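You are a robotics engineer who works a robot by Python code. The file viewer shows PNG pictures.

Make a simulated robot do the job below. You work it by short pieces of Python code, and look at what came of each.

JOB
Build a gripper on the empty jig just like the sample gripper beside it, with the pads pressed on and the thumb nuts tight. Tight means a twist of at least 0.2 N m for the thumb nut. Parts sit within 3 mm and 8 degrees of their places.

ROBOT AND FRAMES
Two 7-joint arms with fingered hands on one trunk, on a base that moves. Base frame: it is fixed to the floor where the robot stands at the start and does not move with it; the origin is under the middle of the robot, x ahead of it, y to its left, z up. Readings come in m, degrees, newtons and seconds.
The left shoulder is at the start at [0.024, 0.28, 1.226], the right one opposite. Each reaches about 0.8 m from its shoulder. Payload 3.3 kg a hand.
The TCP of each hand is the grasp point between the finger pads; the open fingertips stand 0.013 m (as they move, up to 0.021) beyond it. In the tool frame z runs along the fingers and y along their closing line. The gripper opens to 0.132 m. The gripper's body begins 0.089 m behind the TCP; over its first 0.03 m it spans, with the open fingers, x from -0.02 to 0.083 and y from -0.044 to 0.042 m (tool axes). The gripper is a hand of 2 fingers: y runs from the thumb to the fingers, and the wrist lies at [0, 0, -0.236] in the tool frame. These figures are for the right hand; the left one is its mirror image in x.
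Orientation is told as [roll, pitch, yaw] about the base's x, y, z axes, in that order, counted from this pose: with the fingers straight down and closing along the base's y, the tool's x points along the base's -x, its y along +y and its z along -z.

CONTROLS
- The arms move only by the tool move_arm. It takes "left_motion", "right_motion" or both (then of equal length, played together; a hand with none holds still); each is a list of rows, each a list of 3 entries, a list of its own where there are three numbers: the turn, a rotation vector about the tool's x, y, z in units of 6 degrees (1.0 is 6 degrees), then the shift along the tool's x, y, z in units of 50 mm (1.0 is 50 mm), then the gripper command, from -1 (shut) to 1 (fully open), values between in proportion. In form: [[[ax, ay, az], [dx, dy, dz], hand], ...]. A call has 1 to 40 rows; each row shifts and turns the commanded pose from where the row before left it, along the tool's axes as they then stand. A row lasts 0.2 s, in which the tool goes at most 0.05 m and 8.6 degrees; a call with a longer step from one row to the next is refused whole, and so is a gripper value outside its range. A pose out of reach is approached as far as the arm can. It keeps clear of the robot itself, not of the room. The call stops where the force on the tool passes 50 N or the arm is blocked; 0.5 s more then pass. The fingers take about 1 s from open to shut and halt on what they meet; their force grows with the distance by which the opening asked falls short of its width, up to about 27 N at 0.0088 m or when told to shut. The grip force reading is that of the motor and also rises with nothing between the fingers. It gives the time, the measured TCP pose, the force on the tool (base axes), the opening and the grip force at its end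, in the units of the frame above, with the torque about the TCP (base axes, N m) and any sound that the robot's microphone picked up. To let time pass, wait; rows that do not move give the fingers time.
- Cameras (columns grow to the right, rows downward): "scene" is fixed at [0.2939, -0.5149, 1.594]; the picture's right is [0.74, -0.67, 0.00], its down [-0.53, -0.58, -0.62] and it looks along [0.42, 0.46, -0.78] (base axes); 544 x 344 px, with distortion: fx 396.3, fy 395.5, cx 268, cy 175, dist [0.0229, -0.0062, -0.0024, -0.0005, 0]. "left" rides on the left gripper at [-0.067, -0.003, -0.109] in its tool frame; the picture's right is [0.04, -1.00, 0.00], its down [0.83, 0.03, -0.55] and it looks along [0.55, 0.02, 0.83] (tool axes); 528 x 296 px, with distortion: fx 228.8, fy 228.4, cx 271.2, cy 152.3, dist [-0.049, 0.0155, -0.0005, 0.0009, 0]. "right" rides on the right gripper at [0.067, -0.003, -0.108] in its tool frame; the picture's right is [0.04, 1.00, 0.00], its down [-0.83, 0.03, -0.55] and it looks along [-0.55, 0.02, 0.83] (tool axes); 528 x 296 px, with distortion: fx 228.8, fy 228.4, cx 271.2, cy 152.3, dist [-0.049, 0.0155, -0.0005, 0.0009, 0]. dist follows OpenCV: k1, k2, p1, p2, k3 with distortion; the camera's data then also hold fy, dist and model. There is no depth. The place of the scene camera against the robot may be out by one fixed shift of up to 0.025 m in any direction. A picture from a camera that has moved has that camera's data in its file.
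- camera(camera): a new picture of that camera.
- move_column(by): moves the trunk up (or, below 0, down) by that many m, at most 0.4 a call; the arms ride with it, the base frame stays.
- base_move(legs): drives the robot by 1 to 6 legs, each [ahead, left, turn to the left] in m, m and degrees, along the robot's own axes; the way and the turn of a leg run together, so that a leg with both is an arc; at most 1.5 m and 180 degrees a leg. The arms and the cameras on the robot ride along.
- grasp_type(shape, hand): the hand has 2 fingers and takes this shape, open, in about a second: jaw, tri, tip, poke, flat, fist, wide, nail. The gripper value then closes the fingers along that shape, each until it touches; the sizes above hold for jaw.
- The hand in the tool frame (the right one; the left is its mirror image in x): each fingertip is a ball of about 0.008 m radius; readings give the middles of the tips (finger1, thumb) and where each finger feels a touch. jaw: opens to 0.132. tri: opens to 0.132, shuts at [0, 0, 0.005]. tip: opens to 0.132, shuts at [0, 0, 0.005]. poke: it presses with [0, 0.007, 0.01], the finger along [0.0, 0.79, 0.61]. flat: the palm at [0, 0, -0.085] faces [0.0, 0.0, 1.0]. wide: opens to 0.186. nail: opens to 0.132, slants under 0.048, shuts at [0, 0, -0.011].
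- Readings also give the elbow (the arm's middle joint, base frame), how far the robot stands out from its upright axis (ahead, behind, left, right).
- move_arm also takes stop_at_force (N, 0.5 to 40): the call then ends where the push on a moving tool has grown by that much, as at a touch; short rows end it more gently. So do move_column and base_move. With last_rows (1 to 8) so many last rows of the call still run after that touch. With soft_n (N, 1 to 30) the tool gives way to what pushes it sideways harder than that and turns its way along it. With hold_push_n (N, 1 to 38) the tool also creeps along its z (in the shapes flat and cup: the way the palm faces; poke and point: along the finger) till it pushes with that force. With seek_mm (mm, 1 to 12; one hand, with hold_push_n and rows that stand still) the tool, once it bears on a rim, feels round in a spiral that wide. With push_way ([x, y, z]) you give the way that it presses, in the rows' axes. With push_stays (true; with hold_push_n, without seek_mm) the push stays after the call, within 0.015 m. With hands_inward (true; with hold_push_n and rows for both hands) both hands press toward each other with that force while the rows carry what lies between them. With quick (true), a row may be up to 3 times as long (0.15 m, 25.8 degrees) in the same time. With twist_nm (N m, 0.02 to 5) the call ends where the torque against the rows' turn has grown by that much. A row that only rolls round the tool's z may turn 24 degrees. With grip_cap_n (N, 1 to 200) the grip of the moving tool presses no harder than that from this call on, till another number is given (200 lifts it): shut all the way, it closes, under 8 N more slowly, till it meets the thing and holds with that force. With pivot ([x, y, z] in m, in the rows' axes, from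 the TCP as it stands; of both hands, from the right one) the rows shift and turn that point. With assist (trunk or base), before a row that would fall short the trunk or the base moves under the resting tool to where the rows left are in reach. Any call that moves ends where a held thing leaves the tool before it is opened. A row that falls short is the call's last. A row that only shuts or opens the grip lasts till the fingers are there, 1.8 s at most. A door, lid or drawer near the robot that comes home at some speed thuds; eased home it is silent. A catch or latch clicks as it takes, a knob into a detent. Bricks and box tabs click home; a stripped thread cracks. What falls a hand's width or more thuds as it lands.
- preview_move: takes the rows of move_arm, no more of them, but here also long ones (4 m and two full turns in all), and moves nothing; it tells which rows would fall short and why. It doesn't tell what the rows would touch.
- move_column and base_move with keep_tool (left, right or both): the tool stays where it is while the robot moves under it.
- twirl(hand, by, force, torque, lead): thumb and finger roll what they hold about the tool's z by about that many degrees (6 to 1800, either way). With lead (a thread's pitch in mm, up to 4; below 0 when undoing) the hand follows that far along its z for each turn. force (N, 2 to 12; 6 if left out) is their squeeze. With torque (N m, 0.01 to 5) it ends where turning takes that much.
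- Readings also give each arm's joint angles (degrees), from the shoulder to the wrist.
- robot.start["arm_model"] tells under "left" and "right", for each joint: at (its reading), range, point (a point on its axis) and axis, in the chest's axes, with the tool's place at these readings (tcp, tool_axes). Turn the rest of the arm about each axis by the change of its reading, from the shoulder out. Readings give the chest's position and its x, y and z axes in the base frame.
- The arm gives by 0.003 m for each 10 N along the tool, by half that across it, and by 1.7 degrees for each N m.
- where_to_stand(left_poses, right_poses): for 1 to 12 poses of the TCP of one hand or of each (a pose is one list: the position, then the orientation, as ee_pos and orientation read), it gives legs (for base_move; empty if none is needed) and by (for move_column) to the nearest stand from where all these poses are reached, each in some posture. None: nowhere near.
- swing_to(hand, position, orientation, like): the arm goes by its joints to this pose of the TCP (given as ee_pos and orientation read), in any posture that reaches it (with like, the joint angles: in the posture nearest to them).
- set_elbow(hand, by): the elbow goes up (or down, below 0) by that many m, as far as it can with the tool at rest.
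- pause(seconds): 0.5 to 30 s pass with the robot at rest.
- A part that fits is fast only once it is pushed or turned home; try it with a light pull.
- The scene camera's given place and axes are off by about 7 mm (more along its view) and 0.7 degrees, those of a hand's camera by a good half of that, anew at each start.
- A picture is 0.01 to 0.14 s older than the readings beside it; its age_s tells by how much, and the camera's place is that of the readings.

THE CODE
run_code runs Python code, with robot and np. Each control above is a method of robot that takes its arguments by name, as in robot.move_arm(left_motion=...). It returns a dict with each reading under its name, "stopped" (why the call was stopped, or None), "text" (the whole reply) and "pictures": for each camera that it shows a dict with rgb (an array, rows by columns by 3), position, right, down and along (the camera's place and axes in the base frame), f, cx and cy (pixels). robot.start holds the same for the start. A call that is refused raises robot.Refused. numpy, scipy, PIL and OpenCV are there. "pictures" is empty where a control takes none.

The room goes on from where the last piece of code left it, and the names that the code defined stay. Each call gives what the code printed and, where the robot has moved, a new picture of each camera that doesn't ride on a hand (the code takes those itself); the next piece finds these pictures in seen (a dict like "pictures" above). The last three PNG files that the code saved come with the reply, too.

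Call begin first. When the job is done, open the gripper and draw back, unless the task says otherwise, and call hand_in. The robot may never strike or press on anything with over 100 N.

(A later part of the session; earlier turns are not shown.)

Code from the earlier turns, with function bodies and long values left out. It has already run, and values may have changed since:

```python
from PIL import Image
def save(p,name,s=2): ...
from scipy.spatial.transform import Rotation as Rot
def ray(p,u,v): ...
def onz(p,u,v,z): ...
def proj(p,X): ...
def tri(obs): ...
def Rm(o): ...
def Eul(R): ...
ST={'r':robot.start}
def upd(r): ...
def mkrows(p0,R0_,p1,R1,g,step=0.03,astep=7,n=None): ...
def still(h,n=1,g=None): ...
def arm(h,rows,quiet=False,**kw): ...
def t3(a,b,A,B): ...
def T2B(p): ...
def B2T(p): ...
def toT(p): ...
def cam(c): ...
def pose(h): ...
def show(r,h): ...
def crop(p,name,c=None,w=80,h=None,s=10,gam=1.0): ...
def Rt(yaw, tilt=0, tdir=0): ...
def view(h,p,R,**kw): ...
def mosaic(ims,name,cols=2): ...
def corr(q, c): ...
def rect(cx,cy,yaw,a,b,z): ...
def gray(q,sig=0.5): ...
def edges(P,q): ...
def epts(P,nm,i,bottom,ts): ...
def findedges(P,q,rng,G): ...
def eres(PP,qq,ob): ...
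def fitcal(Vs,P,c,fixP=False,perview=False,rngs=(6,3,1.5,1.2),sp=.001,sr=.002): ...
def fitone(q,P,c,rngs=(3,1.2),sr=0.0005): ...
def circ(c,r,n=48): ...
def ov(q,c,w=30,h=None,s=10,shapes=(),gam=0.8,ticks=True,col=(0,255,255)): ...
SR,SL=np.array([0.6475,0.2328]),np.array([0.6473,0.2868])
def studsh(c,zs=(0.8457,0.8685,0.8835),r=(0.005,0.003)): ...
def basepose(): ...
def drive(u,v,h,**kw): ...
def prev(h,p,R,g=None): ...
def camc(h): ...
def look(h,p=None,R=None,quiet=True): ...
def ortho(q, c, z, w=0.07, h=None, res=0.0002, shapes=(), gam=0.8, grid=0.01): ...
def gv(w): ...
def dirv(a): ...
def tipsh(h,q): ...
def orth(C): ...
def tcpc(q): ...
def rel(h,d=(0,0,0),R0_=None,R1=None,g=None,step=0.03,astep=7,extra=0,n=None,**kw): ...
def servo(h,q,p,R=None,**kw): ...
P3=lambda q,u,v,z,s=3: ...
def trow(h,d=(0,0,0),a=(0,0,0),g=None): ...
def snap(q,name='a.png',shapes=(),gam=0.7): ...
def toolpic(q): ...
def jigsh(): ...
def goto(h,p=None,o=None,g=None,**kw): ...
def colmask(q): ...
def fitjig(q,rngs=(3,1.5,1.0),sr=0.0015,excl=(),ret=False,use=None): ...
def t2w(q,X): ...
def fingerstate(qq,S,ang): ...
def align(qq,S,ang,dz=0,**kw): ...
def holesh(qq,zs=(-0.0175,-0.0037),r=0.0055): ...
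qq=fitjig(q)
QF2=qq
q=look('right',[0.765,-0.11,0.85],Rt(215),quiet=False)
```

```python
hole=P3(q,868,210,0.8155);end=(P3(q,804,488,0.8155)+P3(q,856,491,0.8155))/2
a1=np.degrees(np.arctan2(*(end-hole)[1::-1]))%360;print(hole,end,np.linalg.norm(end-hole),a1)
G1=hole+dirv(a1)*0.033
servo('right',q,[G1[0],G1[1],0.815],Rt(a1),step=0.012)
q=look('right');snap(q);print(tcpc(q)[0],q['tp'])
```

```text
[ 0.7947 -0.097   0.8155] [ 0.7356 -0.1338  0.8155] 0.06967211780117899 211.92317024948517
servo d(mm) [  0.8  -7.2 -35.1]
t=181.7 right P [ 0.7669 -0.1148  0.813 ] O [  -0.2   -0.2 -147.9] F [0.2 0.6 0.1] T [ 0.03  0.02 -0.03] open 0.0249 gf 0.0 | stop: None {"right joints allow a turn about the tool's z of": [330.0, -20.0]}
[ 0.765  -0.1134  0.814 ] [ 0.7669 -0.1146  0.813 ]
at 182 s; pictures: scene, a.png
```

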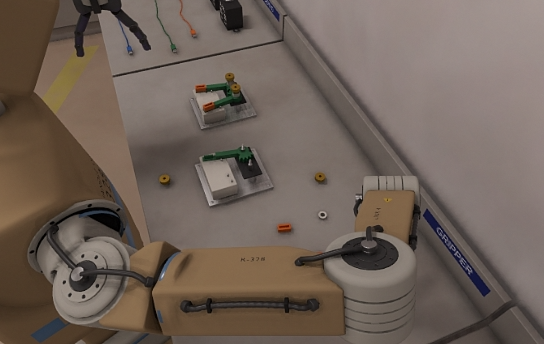

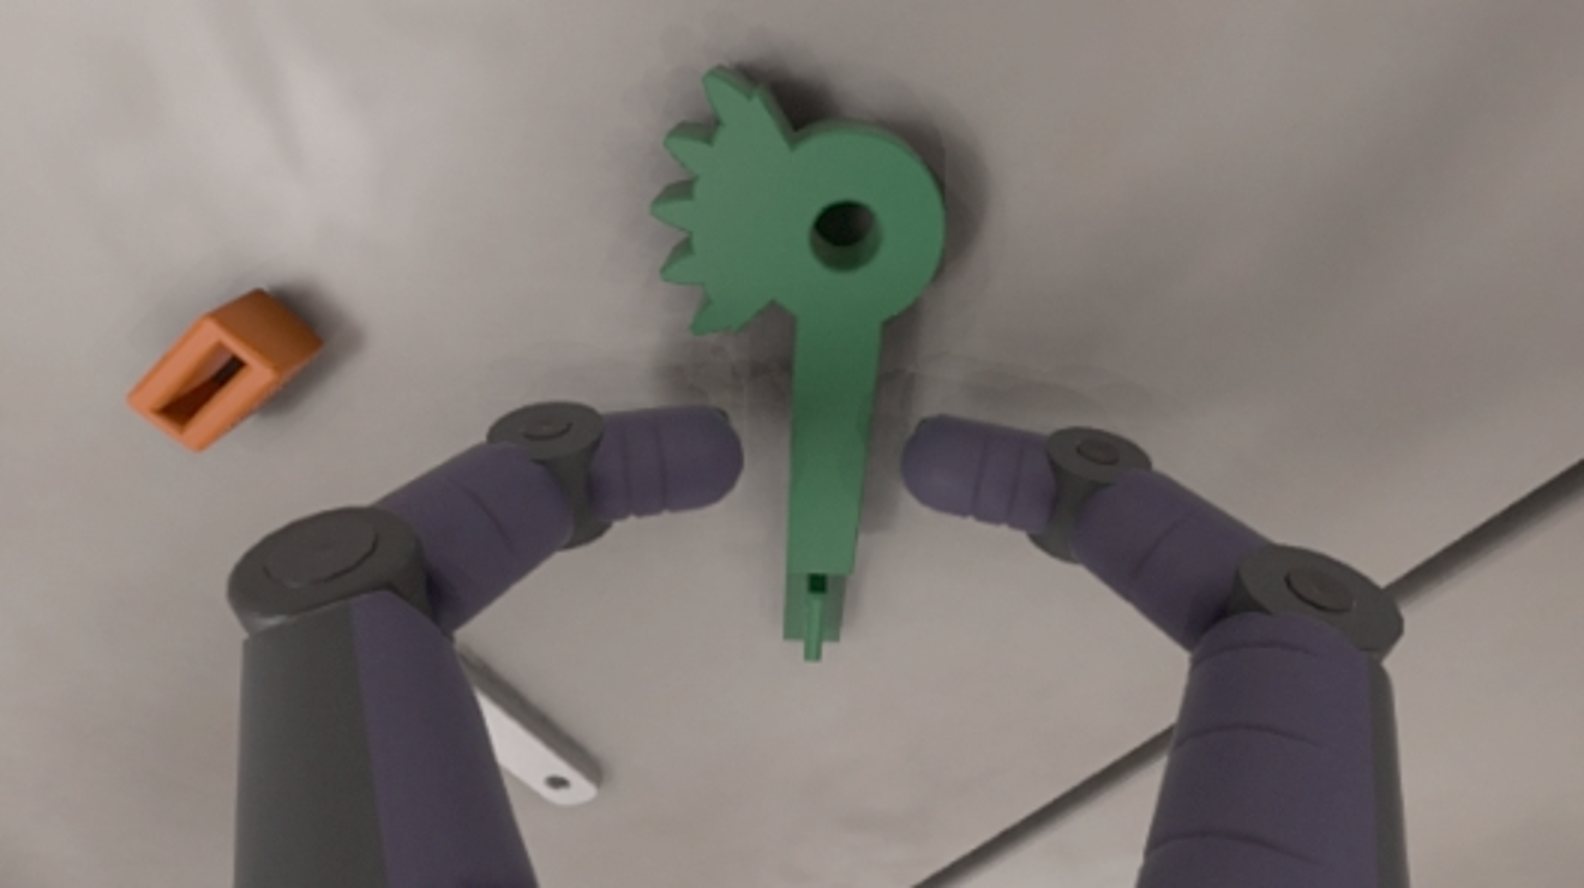

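```python
hole=P3(q,846,236,0.8155);end=(P3(q,787,573,0.8155)+P3(q,853,574,0.8155))/2
a1=np.degrees(np.arctan2(*(end-hole)[1::-1]))%360;print(hole,end,np.linalg.norm(end-hole),a1)
G1=hole+dirv(a1)*0.0335
servo('right',q,[G1[0],G1[1],0.804],Rt(a1),step=0.005,quiet=True)
def nailpick(h,cap=6,lift=0.012,depth=0.014):
    r=rel(h,[0,0,-depth],step=0.0012,stop_at_force=2.5)
    q1=look(h);print('touch z',tcpc(q1)[0])
    r=arm(h,still(h,8,-1),grip_cap_n=cap,hold_push_n=3)
    qg=look(h)
    r=rel(h,[0,0,lift],step=0.004,quiet=True)
    q2=look(h);print(ST['r'][h+'_fingertips']);show(ST['r'],h)
    return q1,qg,q2
q1,qg,q2=nailpick('right')
mosaic([ov(x,(270,135),w=80,h=115,s=3,ticks=True,gam=0.7) for x in(q1,qg,q2)],'m.png',3)
Image.fromarray(ov(q2,(278,88),w=25,h=25,s=16,shapes=[],gam=0.6)).save('b.png')
```

```text
[ 0.7949 -0.0968  0.8155] [ 0.7358 -0.1332  0.8155] 0.06942745857840174 211.54451753285545
servo d(mm) [  1.4  -1.  -10. ]
t=185.4 right P [ 0.7668 -0.1175  0.7965] O [   0.1    0.1 -148.5] F [ 0.2 -0.3  0.6] T [ 0.   -0.03  0.  ] open 0.0253 gf 0.1 | stop: stopped in row 9 (right hand): the force on the tool changed by as much as was asked; the commanded pose now lies on the row's line, as far along as the tool got {"right joints allow a turn about the tool's z of": [330.0, -20.0], 'stopped in row 9 (right hand)': "the force on the tool changed by as much as was asked; the commanded pose now lies on the row's line, as far along as the tool got"}
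touch z [ 0.7657 -0.1159  0.7993]
t=189.0 right P [ 0.7661 -0.1165  0.7968] O [   0.1    0.1 -148.5] F [0.4 1.4 2.7] T [-0.02  0.02  0.02] open 0.0097 gf 6.5 | stop: None {'left_mean force': [0.01, -0.01, 0.19], 'right_mean force': [0.56, 0.34, 3.57], 'right_touch': [[-0.0001, 0.0073, -0.0101], [0.0001, -0.0085, -0.0124]], "right joints allow a turn about the tool's z of": [330.0, -20.0]}
[[-0.0005, 0.0123, -0.0113], [0.0006, -0.0139, -0.0108]]
t=190.9 right P [ 0.7674 -0.1196  0.8068] O [   0.1    0.1 -148.5] F [ 0.2 -0.3 -0.8] T [-0.02  0.    0.  ] open 0.0092 gf 6.0 | stop: None {'left_mean force': [-0.11, -0.01, -0.01], 'right_mean force': [0.0, -0.04, -0.11], 'right_touch': [[-0.0001, 0.0059, -0.0119], [0.0004, -0.0086, -0.0111]]}
at 191 s; pictures: scene, m.png, b.png
```

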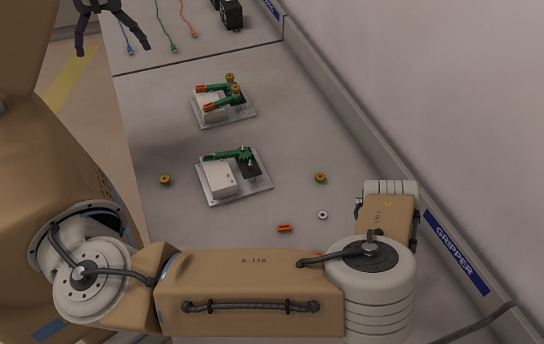

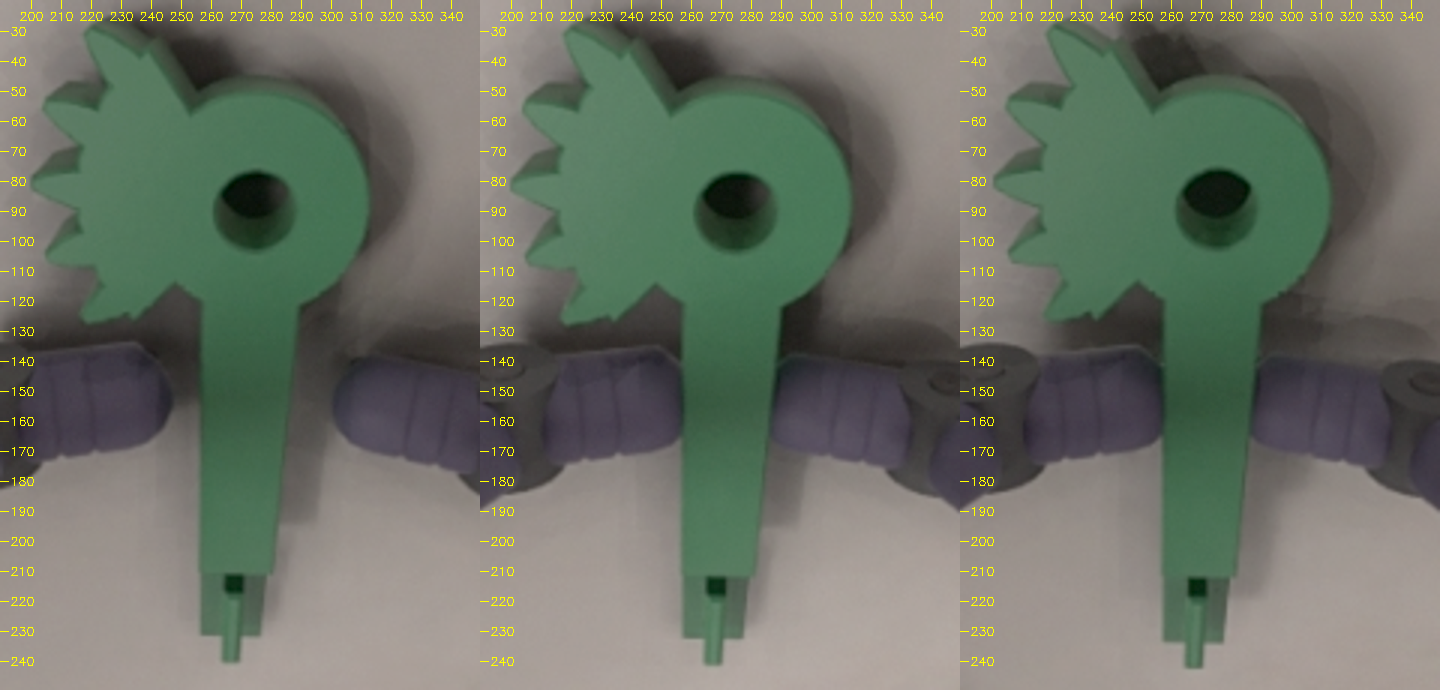

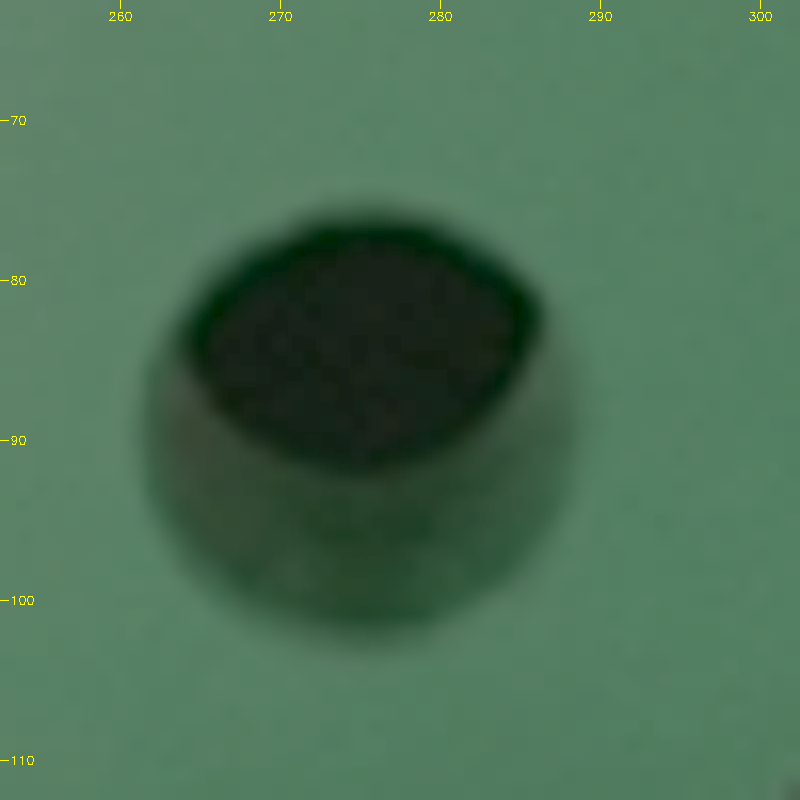

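```python
HT=onz(toolpic(q2),275.0,89.1,-0.0172);ET=(onz(toolpic(q2),257.5,211.5,-0.0178)+onz(toolpic(q2),281.7,212,-0.0178))/2;print(HT,ET)
print(prev('right',[0.614,0.2267,0.895],Rt(190)));print(prev('right',[0.614,0.2267,0.84],Rt(190)))
goto('right',[0.766,-0.118,0.835],None,step=0.008,quiet=True)
goto('right',[0.615,0.10,0.84],Rt(190),step=0.012,astep=3,quiet=True)
goto('right',[0.614,0.12,0.895],Rt(190),step=0.01,quiet=True)
goto('right',[0.614,0.2267,0.895],Rt(190),step=0.01)
q=look('right');qq=fitjig(q);fingerstate(qq,SR,190.3);snap(qq,shapes=jigsh()+holesh(qq))
```

```text
[ 0.0341 -0.0014 -0.0172] [-0.0362 -0.0008 -0.0178]
every row is in reach
right fingertips at the last pose, as now bent (base frame): [[0.653, -0.021, 0.907], [0.658, 0.004, 0.908]]
every row is in reach
right fingertips at the last pose, as now bent (base frame): [[0.653, -0.021, 0.852], [0.658, 0.004, 0.852]]
t=201.9 right P [0.6145 0.2248 0.8957] O [   0.     0.1 -170. ] F [-0.6 -1.6 -0.5] T [ 0.01  0.   -0.01] open 0.0091 gf 6.1 | stop: None {'right_touch': [[-0.0003, 0.0062, -0.0109], [0.0002, -0.0078, -0.0108]], "right joints allow a turn about the tool's z of": [250.0, -110.0]}
fit n [ 5  7  3  0  0  1 12  3] res 0.08 shift mm [-0.  -1.1 -0.6] rot [0.01 0.   0.  ]
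hole [0.6477 0.2336 0.9132] err mm [0.21 0.77] ang 190.58 tcp [0.6145 0.2263 0.8959] [  -0.      0.23 -169.95]
at 202 s; pictures: scene, a.png
```

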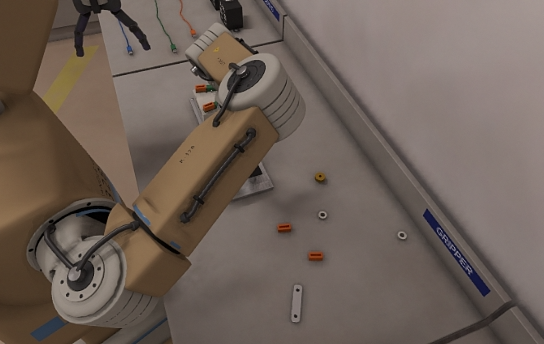

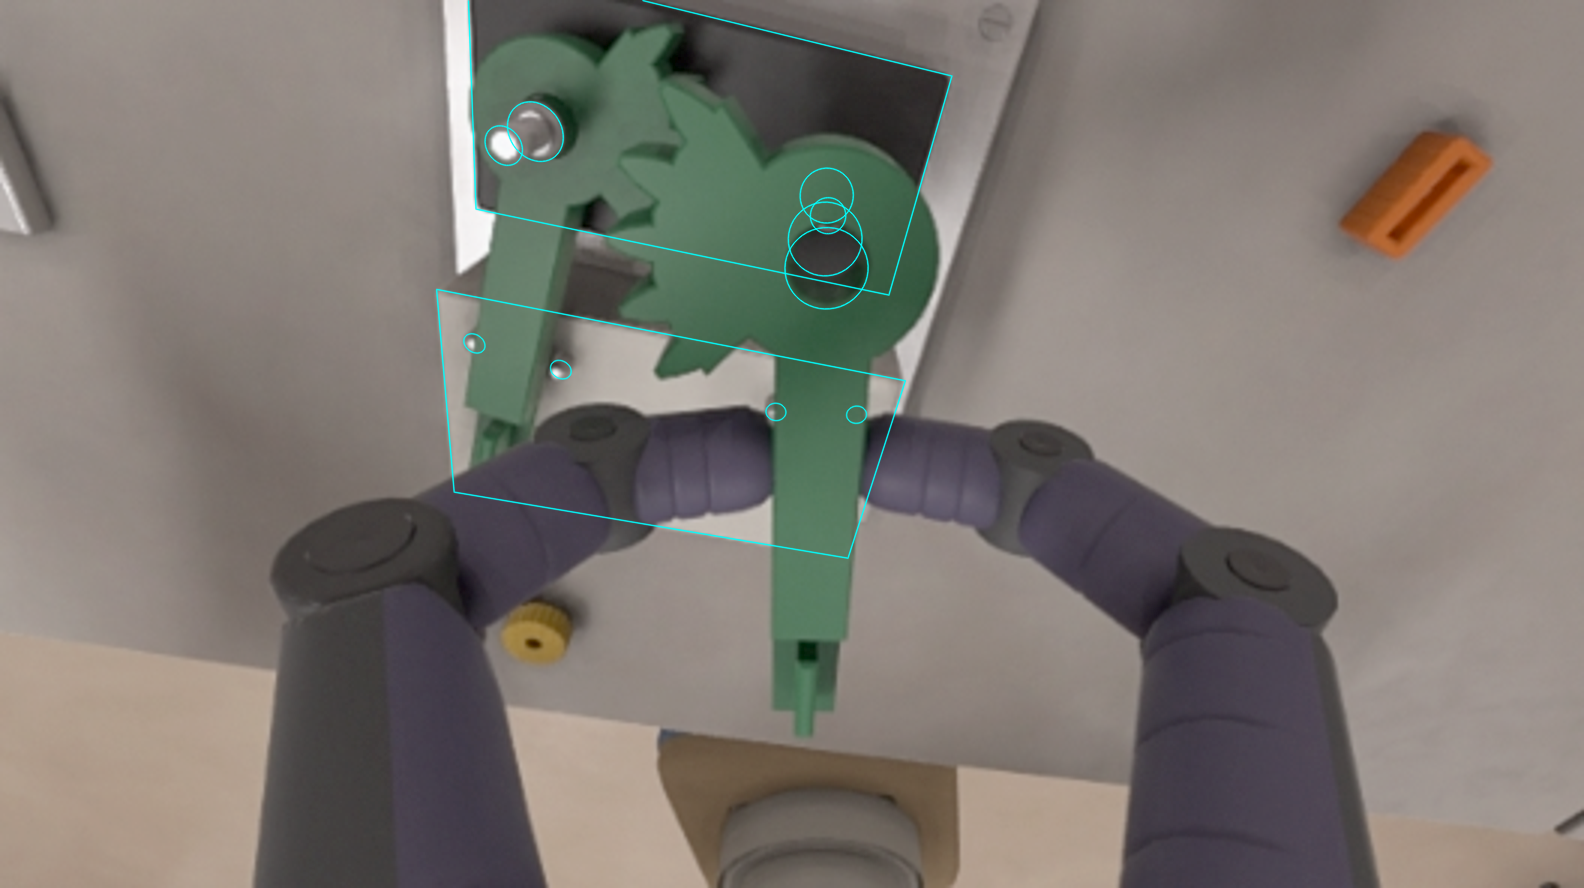

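```python
qt=toolpic(q2)
teeth=np.array([onz(qt,u,v,-0.0172) for u,v in[(228,44),(218.5,29.5),(226,50),(205.5,56.5),(217.5,65),(216.5,76),(201,81),(216.5,87),(218,97),(205.5,104.5),(221,106),(224,114),(218,125)]])
def place_pts(P,S,ang,z):
    a0=np.arctan2(*(ET-HT)[1::-1]);d=P[:,:2]-HT[:2]
    c,s=np.cos(-a0),np.sin(-a0);l=d@np.array([[c,s],[-s,c]]);l[:,1]*=-1
    c,s=np.cos(np.radians(ang)),np.sin(np.radians(ang));w=l@np.array([[c,s],[-s,c]])+S
    return np.c_[w,np.full(len(w),z)]
Image.fromarray(ortho(QF2,[0.6475,0.26],0.8595,w=0.045,h=0.03,res=0.0001,shapes=[place_pts(teeth,SR,190.3,0.8595)])).save('b.png')
align(qq,SR,190.3,dz=-0.008,step=0.004,quiet=True)
rel('right',[0,0,-0.0195],step=0.003,stop_at_force=2.5)
q=look('right');qq=fitjig(q);fingerstate(qq,SR,190.3)
Image.fromarray(ov(qq,(240,100),w=110,h=90,s=7,shapes=jigsh()+holesh(qq),gam=0.7)).save('a.png')
```

```text
hole [0.6477 0.2336 0.9132] err mm [0.21 0.77] ang 190.58 tcp [0.6145 0.2263 0.8959] [  -0.      0.23 -169.95]
servo d(mm) [-0.2 -0.6 -8. ]
t=205.2 right P [0.6155 0.2244 0.8679] O [  -0.1    0.2 -170.5] F [ 1.  -1.7  0.7] T [-0.03 -0.01 -0.04] open 0.0091 gf 5.9 | stop: None {'right_touch': [[0.0003, 0.006, -0.011], [-0.0006, -0.0071, -0.011]], "right joints allow a turn about the tool's z of": [250.0, -110.0]}
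fit n [5 7 4 1 5 3 9 7] res 0.2 shift mm [ 0.6 -1.  -0.2] rot [ 0.1  -0.02  0.09]
hole [0.6484 0.2323 0.8848] err mm [ 0.86 -0.47] ang 190.05 tcp [0.6151 0.2253 0.8675] [   0.1     0.19 -170.48]
at 206 s; pictures: scene, b.png, a.png
```

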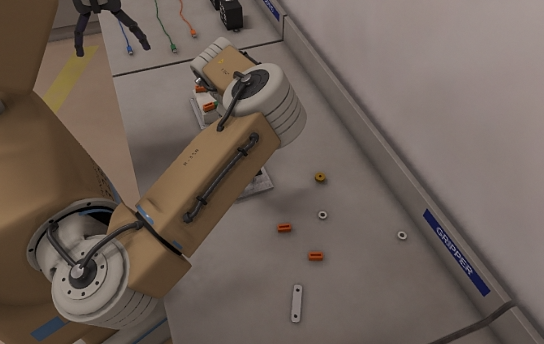

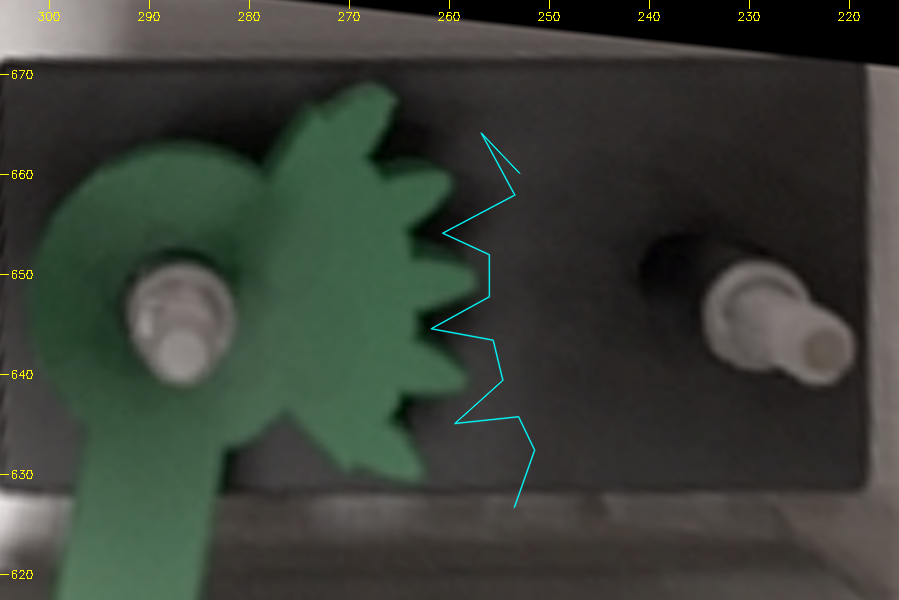

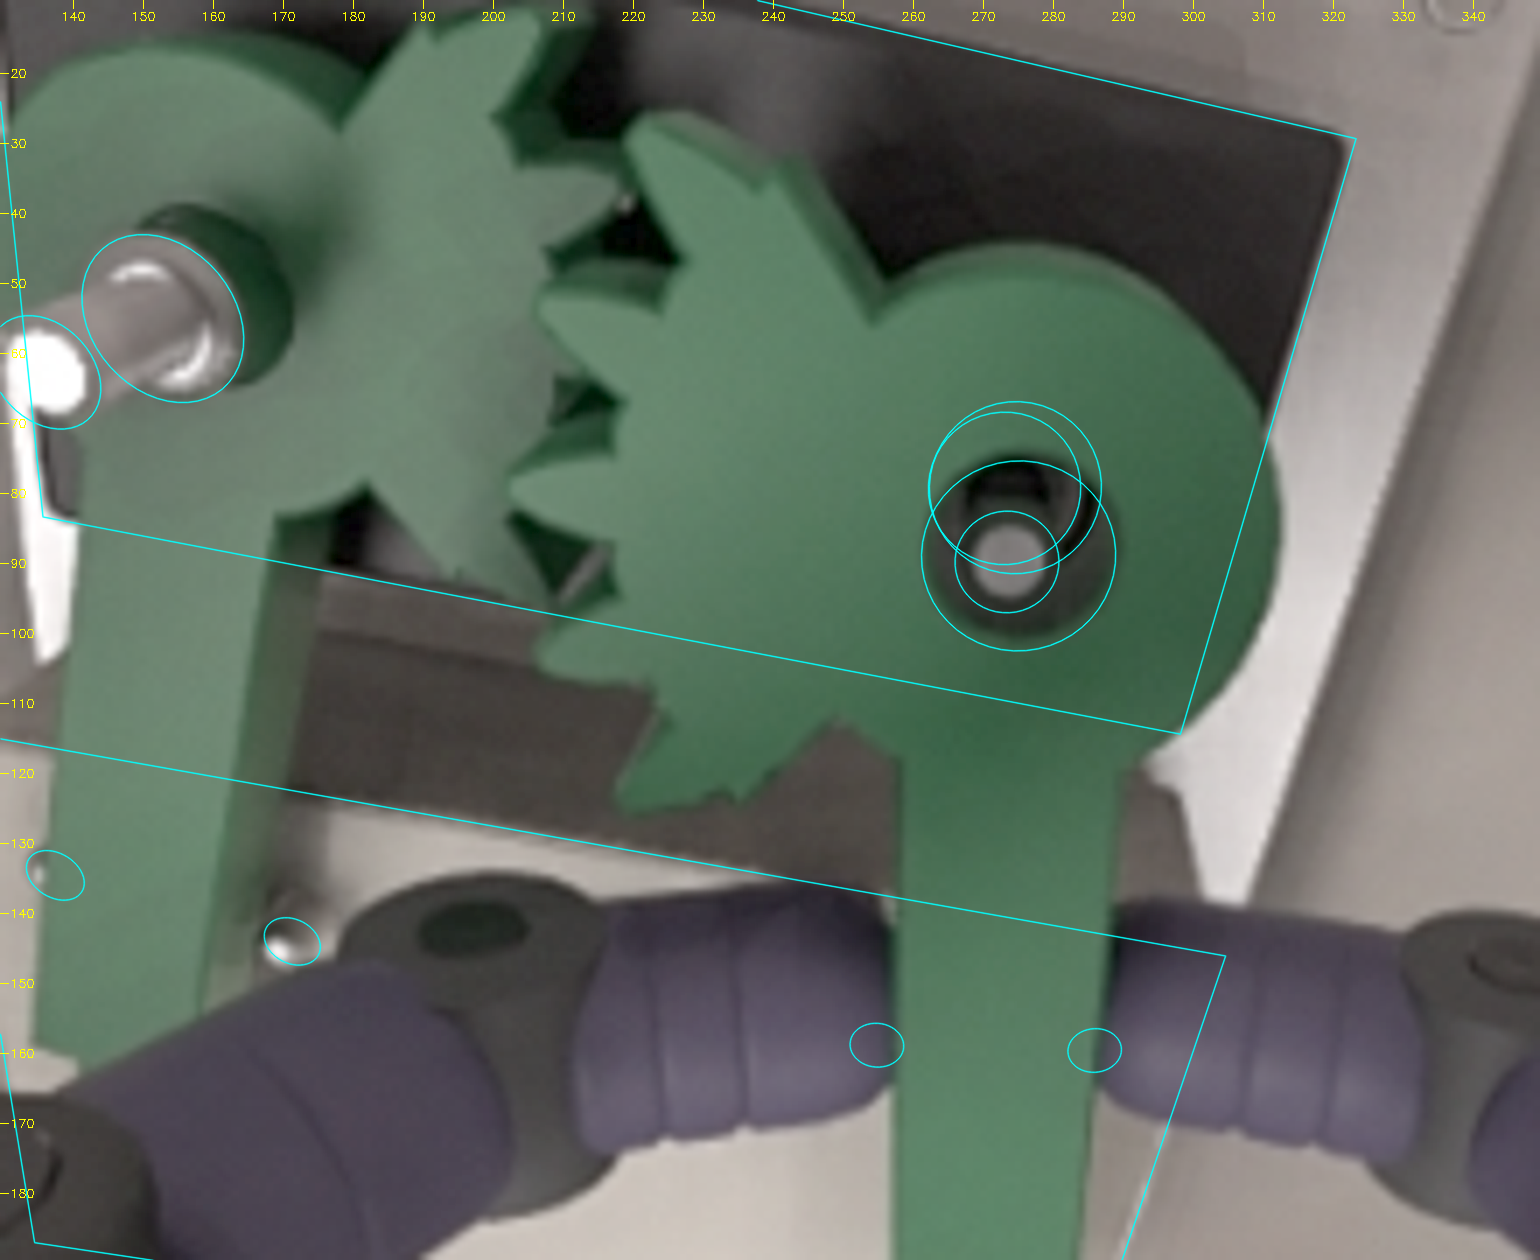

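```python
HT=onz(toolpic(q),275.2,87.8,-0.0162)
align(qq,SR,190.3,dz=-0.002,step=0.001,stop_at_force=2.5)
q=look('right');qq=fitjig(q);hw,a=fingerstate(qq,SR,190.3)
e=SR-hw[:2]
r=rel('right',[e[0]*0.6,e[1]*0.6,-0.008],step=0.001,stop_at_force=2.5)
q=look('right');qq=fitjig(q);fingerstate(qq,SR,190.3);show(ST['r'],'right')
Image.fromarray(ov(qq,(240,130),w=110,h=120,s=5,shapes=jigsh(),gam=0.7)).save('a.png')
```

```text
hole [0.6486 0.2323 0.8838] err mm [ 1.08 -0.52] ang 189.98 tcp [0.6151 0.2253 0.8675] [   0.1     0.19 -170.48]
servo d(mm) [-1.   0.3 -2. ]
t=206.6 right P [0.6153 0.2259 0.8639] O [   0.1    0.1 -170.1] F [-0.4  0.1 -0.3] T [-0.01 -0.01  0.  ] open 0.0092 gf 5.8 | stop: None {'right_touch': [[0.0002, 0.0067, -0.0117], [0.0004, -0.0084, -0.0108]], "right joints allow a turn about the tool's z of": [260.0, -110.0]}
fit n [5 6 3 1 1 3 9 6] res 0.15 shift mm [-1.1 -0.7 -0.4] rot [0.03 0.   0.  ]
hole [0.6471 0.2331 0.8807] err mm [-0.4   0.27] ang 190.52 tcp [0.6136 0.2258 0.8645] [   0.08    0.13 -169.94]
t=209.4 right P [0.6149 0.2246 0.8563] O [   0.1    0.1 -170.1] F [ 1.9 -0.4 -0.3] T [ 0.02 -0.   -0.02] open 0.0091 gf 5.9 | stop: None {'right_touch': [[-0.0001, 0.0066, -0.0113], [0.0002, -0.0077, -0.0104]], "right joints allow a turn about the tool's z of": [260.0, -110.0]}
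fit n [5 6 3 1 7 0 8 8] res 0.16 shift mm [-0.4 -0.2 -1.1] rot [ 0.08  0.03 -0.09]
hole [0.6471 0.2329 0.8735] err mm [-0.36  0.07] ang 190.54 tcp [0.6137 0.2255 0.8572] [   0.18    0.15 -169.91]
t=209.9 right P [0.6149 0.2246 0.8563] O [   0.1    0.1 -170.1] F [ 1.8 -0.2 -0.8] T [ 0.    0.   -0.02] open 0.0091 gf 6.3 | stop: None {'left_mean force': [0.09, 0.02, 0.0], 'right_mean force': [1.52, -0.83, -0.12], 'right_touch': [[-0.0001, 0.0067, -0.0115], [0.0002, -0.0087, -0.0109]]}
at 210 s; pictures: scene, a.png
```

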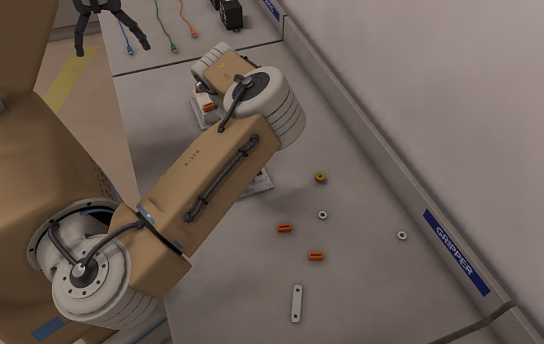

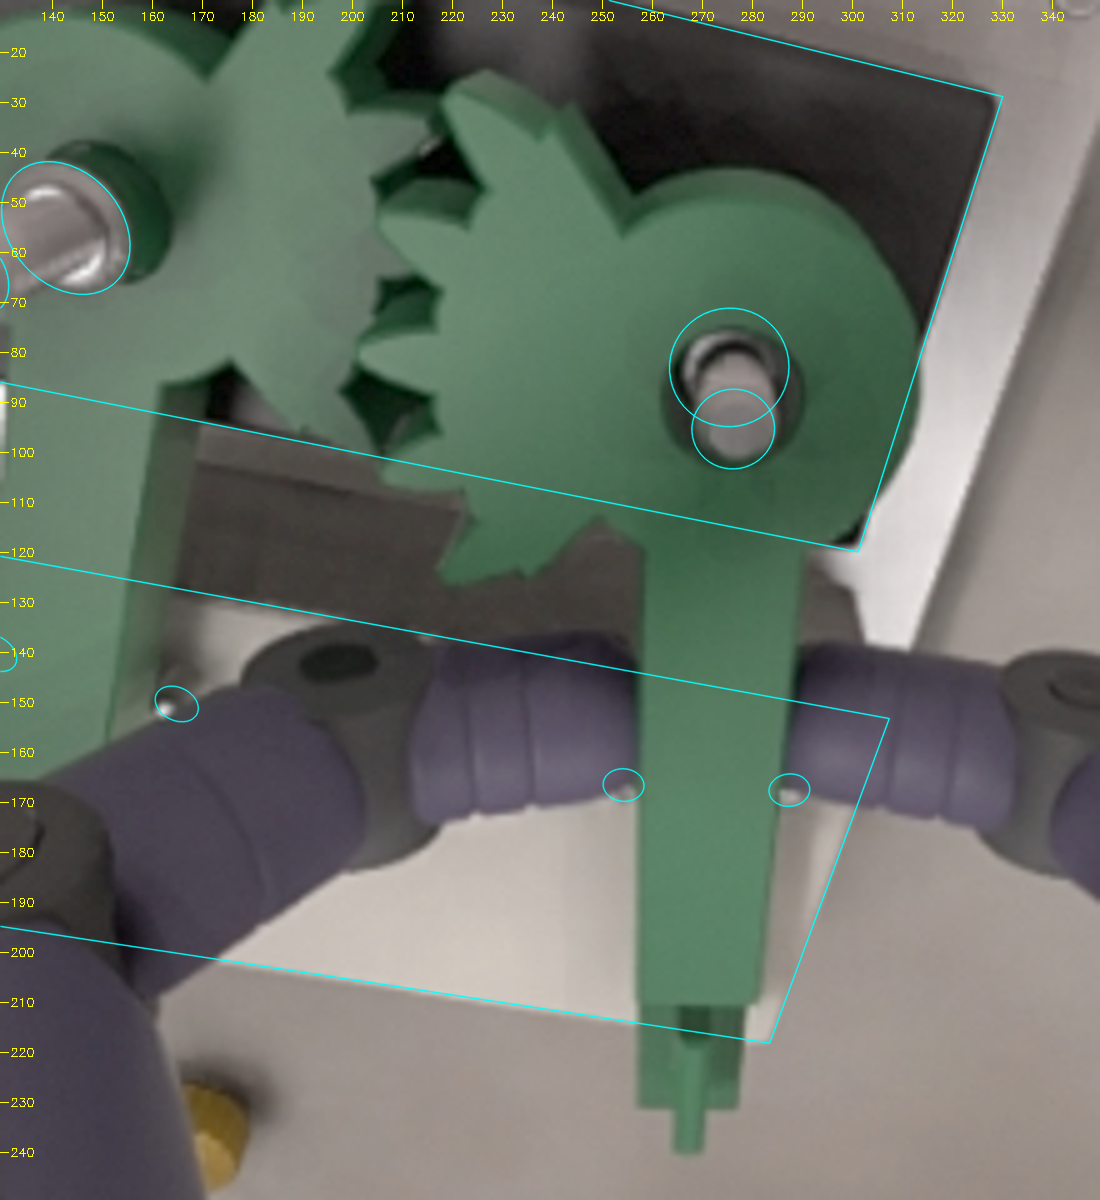

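```python
r=rel('right',[0.0004,0,-0.009],step=0.001,stop_at_force=3)
q=look('right');qq=fitjig(q);fingerstate(qq,SR,190.3);show(ST['r'],'right')
Image.fromarray(ov(qq,(240,130),w=110,h=120,s=5,shapes=jigsh(),gam=0.7)).save('a.png')
```

```text
t=212.6 right P [0.6152 0.2243 0.8521] O [   0.1    0.1 -170.1] F [-0.3 -0.6  0.5] T [-0.01  0.01 -0.01] open 0.0094 gf 6.1 | stop: stopped in row 10 (right hand): the force on the tool changed by as much as was asked; the commanded pose now lies on the row's line, as far along as the tool got {'right_touch': [[-0.0006, 0.0064, -0.0106], [-0.0001, -0.0078, -0.0106]], "right joints allow a turn about the tool's z of": [260.0, -110.0], 'stopped in row 10 (right hand)': "the force on the tool changed by as much as was asked; the commanded pose now lies on the row's line, as far along as the tool got"}
fit n [ 6  6  2  0 12  0  7  8] res 0.2 shift mm [-0.9 -0.3 -1. ] rot [ 0.07  0.02 -0.22]
hole [0.6475 0.2325 0.8682] err mm [ 0.04 -0.3 ] ang 190.66 tcp [0.6141 0.2251 0.8519] [  -0.03    0.18 -169.8 ]
t=213.1 right P [0.6153 0.2242 0.8522] O [   0.1    0.1 -170.1] F [-0.4  0.7  0.8] T [0.02 0.02 0.  ] open 0.0094 gf 6.4 | stop: None {'left_mean force': [0.19, -0.48, -0.06], 'right_mean force': [0.21, 0.25, 0.65], 'right_touch': [[-0.0008, 0.0068, -0.0112], [-0.0007, -0.0083, -0.0109]]}
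at 213 s; pictures: scene, a.png
```

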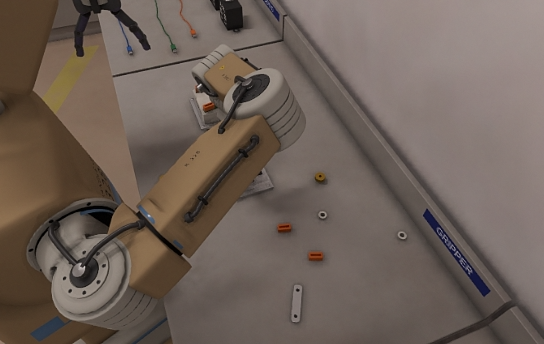

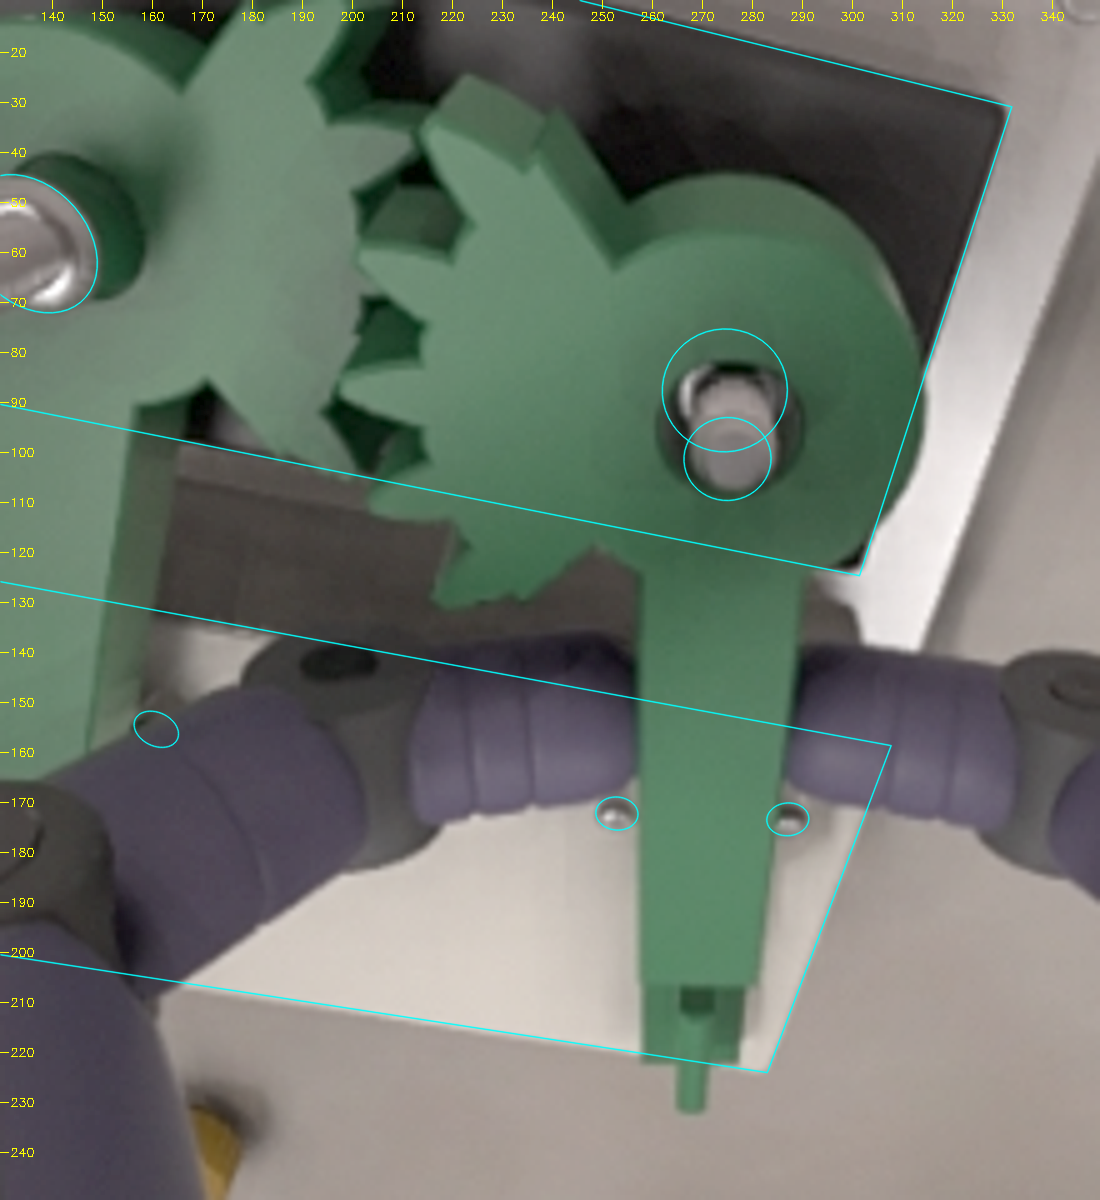

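```python
QJ=qq
HT0=onz(toolpic(q2),275.0,89.1,-0.0172)
def partpic(qsrc,HT_,ET_,S,ang,z):
    # fake camera: picture qsrc with the held part moved to hole S, arm angle ang, top at z
    qt=toolpic(qsrc);a0=np.degrees(np.arctan2(*(ET_-HT_)[1::-1]))
    R=Rot.from_euler('z',ang,degrees=True).as_matrix()@np.diag([1,-1,-1.])@Rot.from_euler('z',-a0,degrees=True).as_matrix()
    o=dict(qt);o['position']=np.r_[S,z]+R@(qt['position']-HT_)
    for k in('right','down','along'): o[k]=R@qt[k]
    return o
pp=partpic(q2,HT0,ET,SR,190.3,0.8595)
kw=dict(w=0.016,h=0.025,res=0.00005,gam=0.6,grid=0.005)
A_=ortho(QF2,[0.6475,0.26],0.8595,**kw);B_=ortho(pp,[0.6475,0.26],0.8595,**kw)
def gn(a): a=a.astype(float);return (a[...,1]-a[...,0])/(a.sum(2)+1)
C_=(A_*0.5+B_*0.5).astype(np.uint8)
mosaic([A_,B_,C_],'m.png',3)
```

```text
at 213 s; pictures: m.png
```

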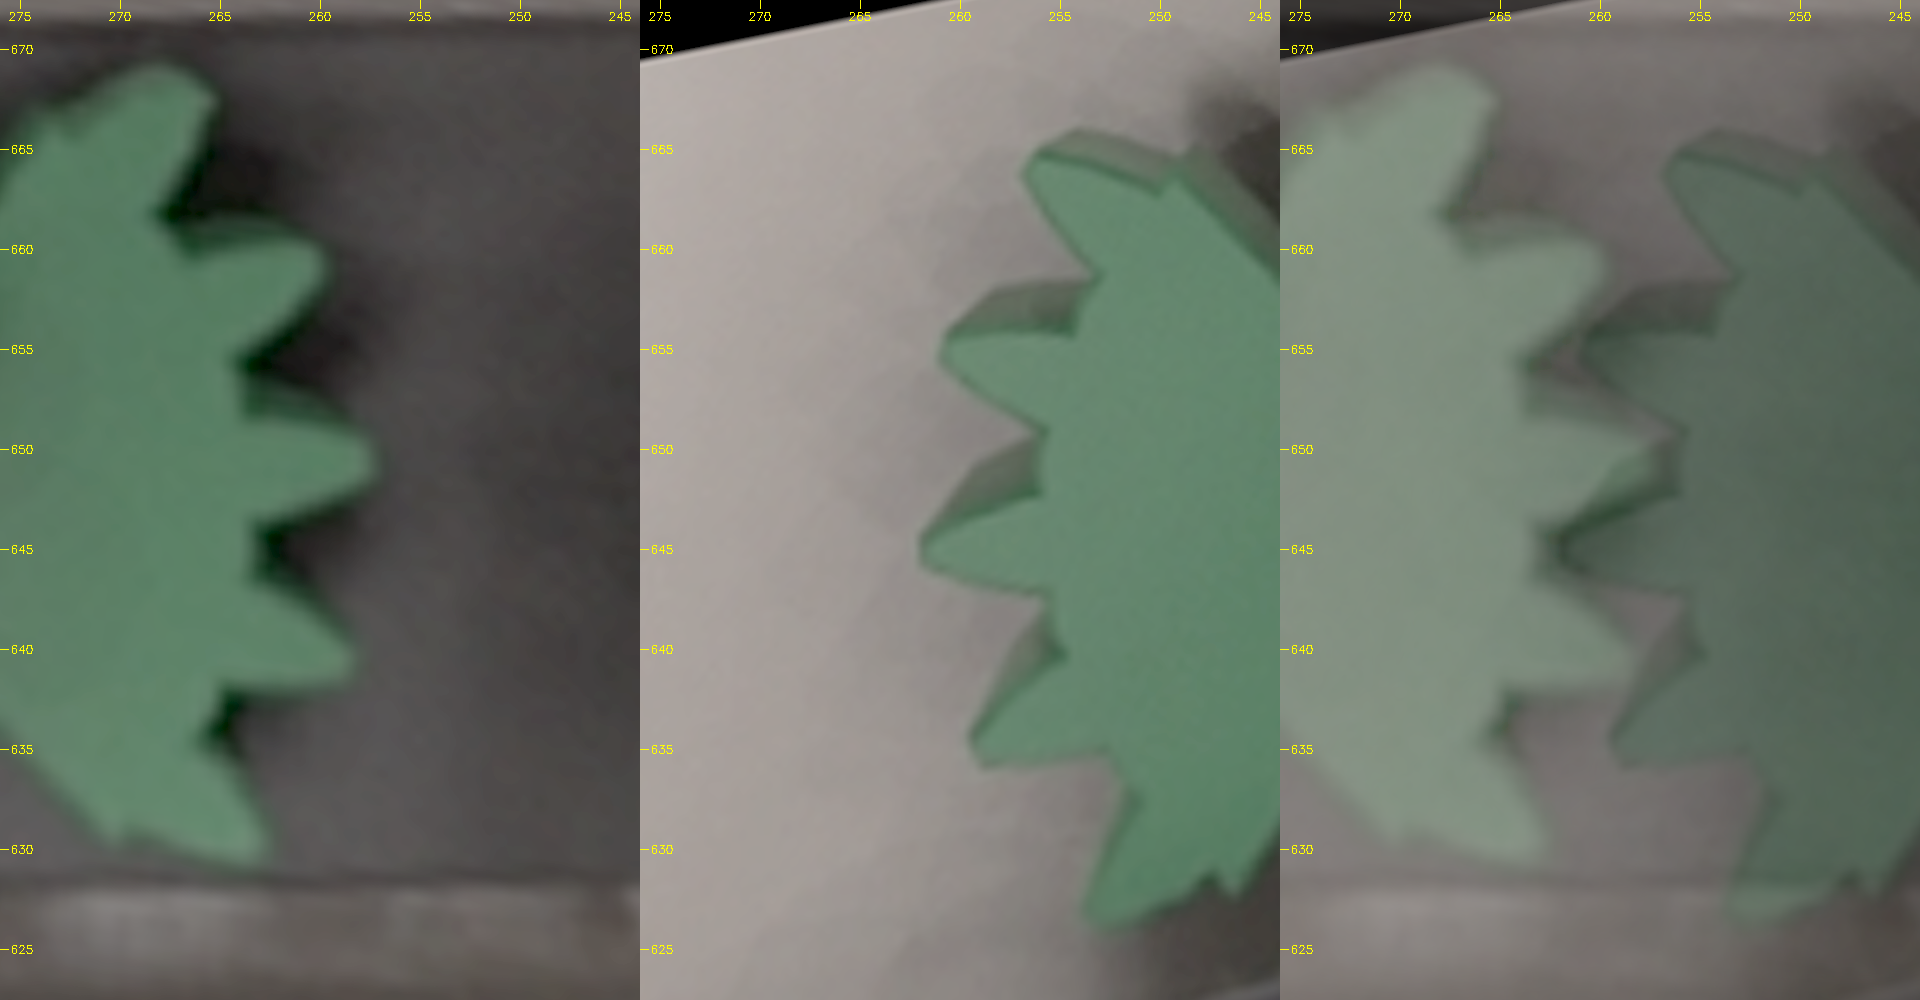

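```python
r=rel('right',[0,0,0.005],step=0.001,stop_at_force=4)
q=look('right');qq=fitjig(q);fingerstate(qq,SR,190.3);show(ST['r'],'right')
mosaic([ov(QJ,(250,130),w=80,h=120,s=4,shapes=jigsh(),gam=0.7),ov(qq,(250,130),w=80,h=120,s=4,shapes=jigsh(),gam=0.7)],'m.png')
```

```text
t=214.4 right P [0.6141 0.2239 0.8551] O [   0.1    0.1 -170.1] F [ 2.8  0.2 -1.1] T [0.01 0.   0.  ] open 0.0092 gf 5.7 | stop: None {'right_touch': [[0.0001, 0.0065, -0.0107], [-0.0002, -0.0076, -0.0104]], "right joints allow a turn about the tool's z of": [260.0, -110.0]}
fit n [6 6 4 1 8 0 7 8] res 0.22 shift mm [-0.3 -0.5 -1.5] rot [ 0.07  0.04 -0.17]
hole [0.6471 0.2326 0.8721] err mm [-0.41 -0.16] ang 190.6 tcp [0.6136 0.2253 0.8557] [  -0.02    0.22 -169.86]
t=214.9 right P [0.614  0.2239 0.8551] O [   0.1    0.1 -170.1] F [ 3.2 -0.3 -1.6] T [-0.    0.03  0.01] open 0.0092 gf 5.8 | stop: None {'left_mean force': [0.31, -0.23, 0.12], 'right_mean force': [2.43, -0.53, -0.66], 'right_touch': [[0.0006, 0.007, -0.0111], [0.0003, -0.0077, -0.0119]]}
at 215 s; pictures: scene, m.png
```

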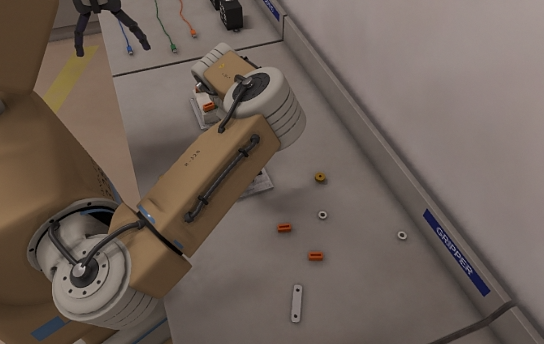

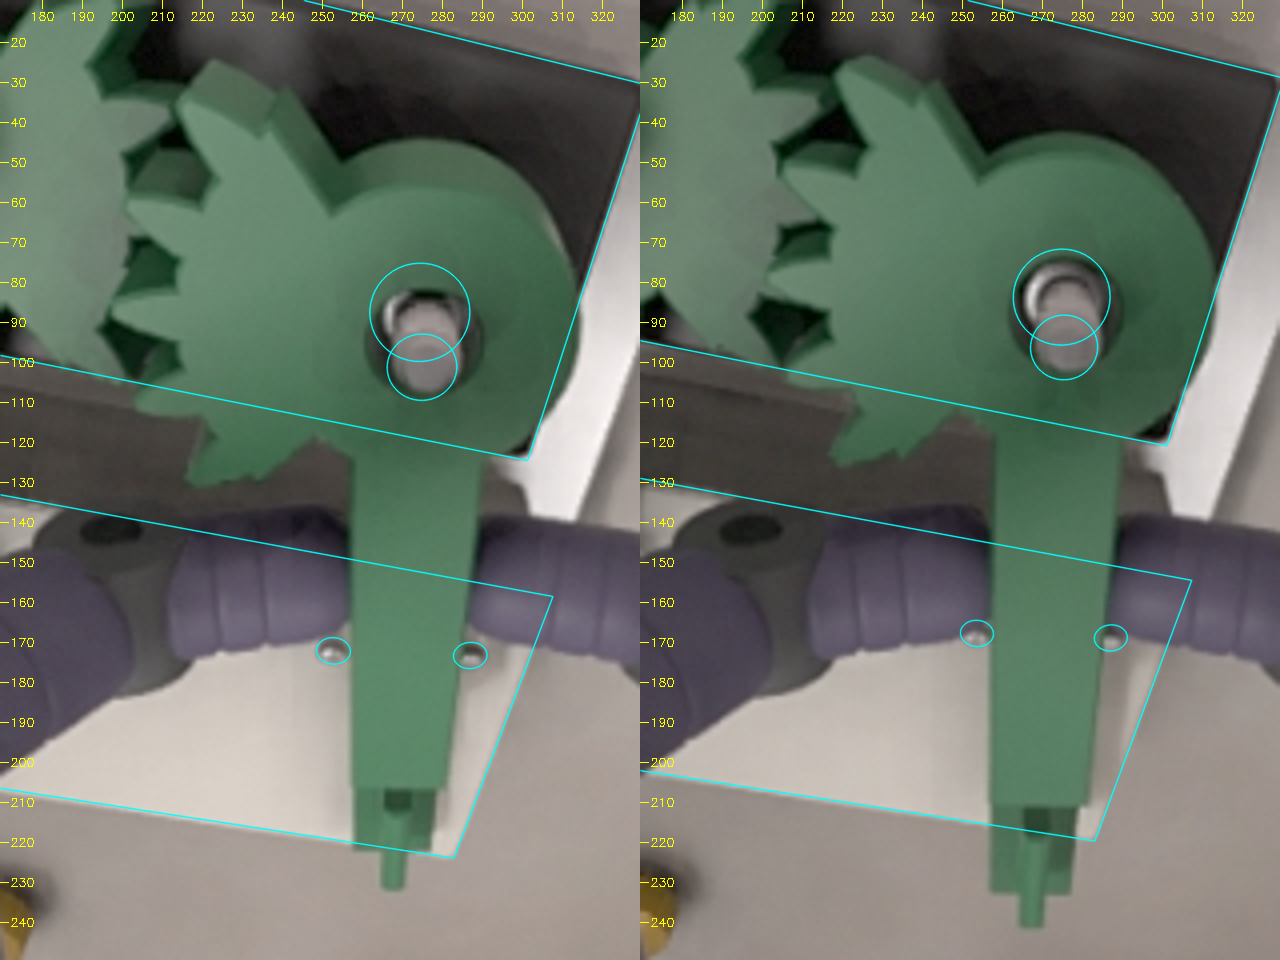

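```python
def meanF(h,s=1.0):
    r=upd(robot.pause(seconds=s));return B2T(r[h+'_mean force'])
def holerow(q):
    a=np.asarray(q['rgb']).astype(float);g=(a[...,1]-a[...,0])/(a.sum(2)+1)
    col=g[225:255,266:270].mean(1);i=np.where(col>0.03)[0];return 225+i.max() if len(i) else None
for i in range(4):
    F=meanF('right');print('F',F.round(2))
    if np.hypot(*F[:2])<0.5: break
    rel('right',[F[0]*0.0003,F[1]*0.0003,0],quiet=True)
for i in range(5):
    F=meanF('right');q=camc('right');tl=holerow(q);print('F',F.round(2),'z',tcpc(q)[0][2].round(4),'tail row',tl)
    if tl<236: break
    k=0.0003 if np.hypot(*F[:2])>0.4 else 0
    rel('right',[F[0]*k,F[1]*k,-0.0015],quiet=True)
q=look('right');qq=fitjig(q);fingerstate(qq,SR,190.3);show(ST['r'],'right')
mosaic([ov(qq,(250,130),w=80,h=120,s=4,shapes=jigsh(),gam=0.7)],'m.png',1)
```

```text
F [ 2.29  0.49 -0.68]
F [ 0.04  0.01 -0.06]
F [-0.13 -0.02 -0.05] z 0.8555 tail row 240
F [ 0.31  0.14 -0.45] z 0.8552 tail row 240
F [2.12 0.53 0.31] z 0.8529 tail row 236
F [-0.41 -0.02 -0.22] z 0.8512 tail row 240
F [ 0.07  0.02 -0.28] z 0.8501 tail row 240
fit n [ 6  7  4  1 12  0  6  9] res 0.25 shift mm [-0.8 -0.8 -0.5] rot [ 0.06  0.03 -0.16]
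hole [0.6484 0.2328 0.8649] err mm [ 0.87 -0.02] ang 190.63 tcp [0.6149 0.2254 0.8486] [   0.04    0.2  -169.83]
t=225.7 right P [0.6157 0.2245 0.8471] O [   0.1    0.1 -170.1] F [-1.4 -0.9 -0.7] T [ 0.   -0.01  0.  ] open 0.0092 gf 6.2 | stop: None {'left_mean force': [0.12, -0.07, 0.18], 'right_mean force': [-1.2, 0.32, -0.09], 'right_touch': [[0.0004, 0.0063, -0.0114], [-0.0007, -0.0076, -0.011]]}
at 226 s; pictures: scene, m.png
```

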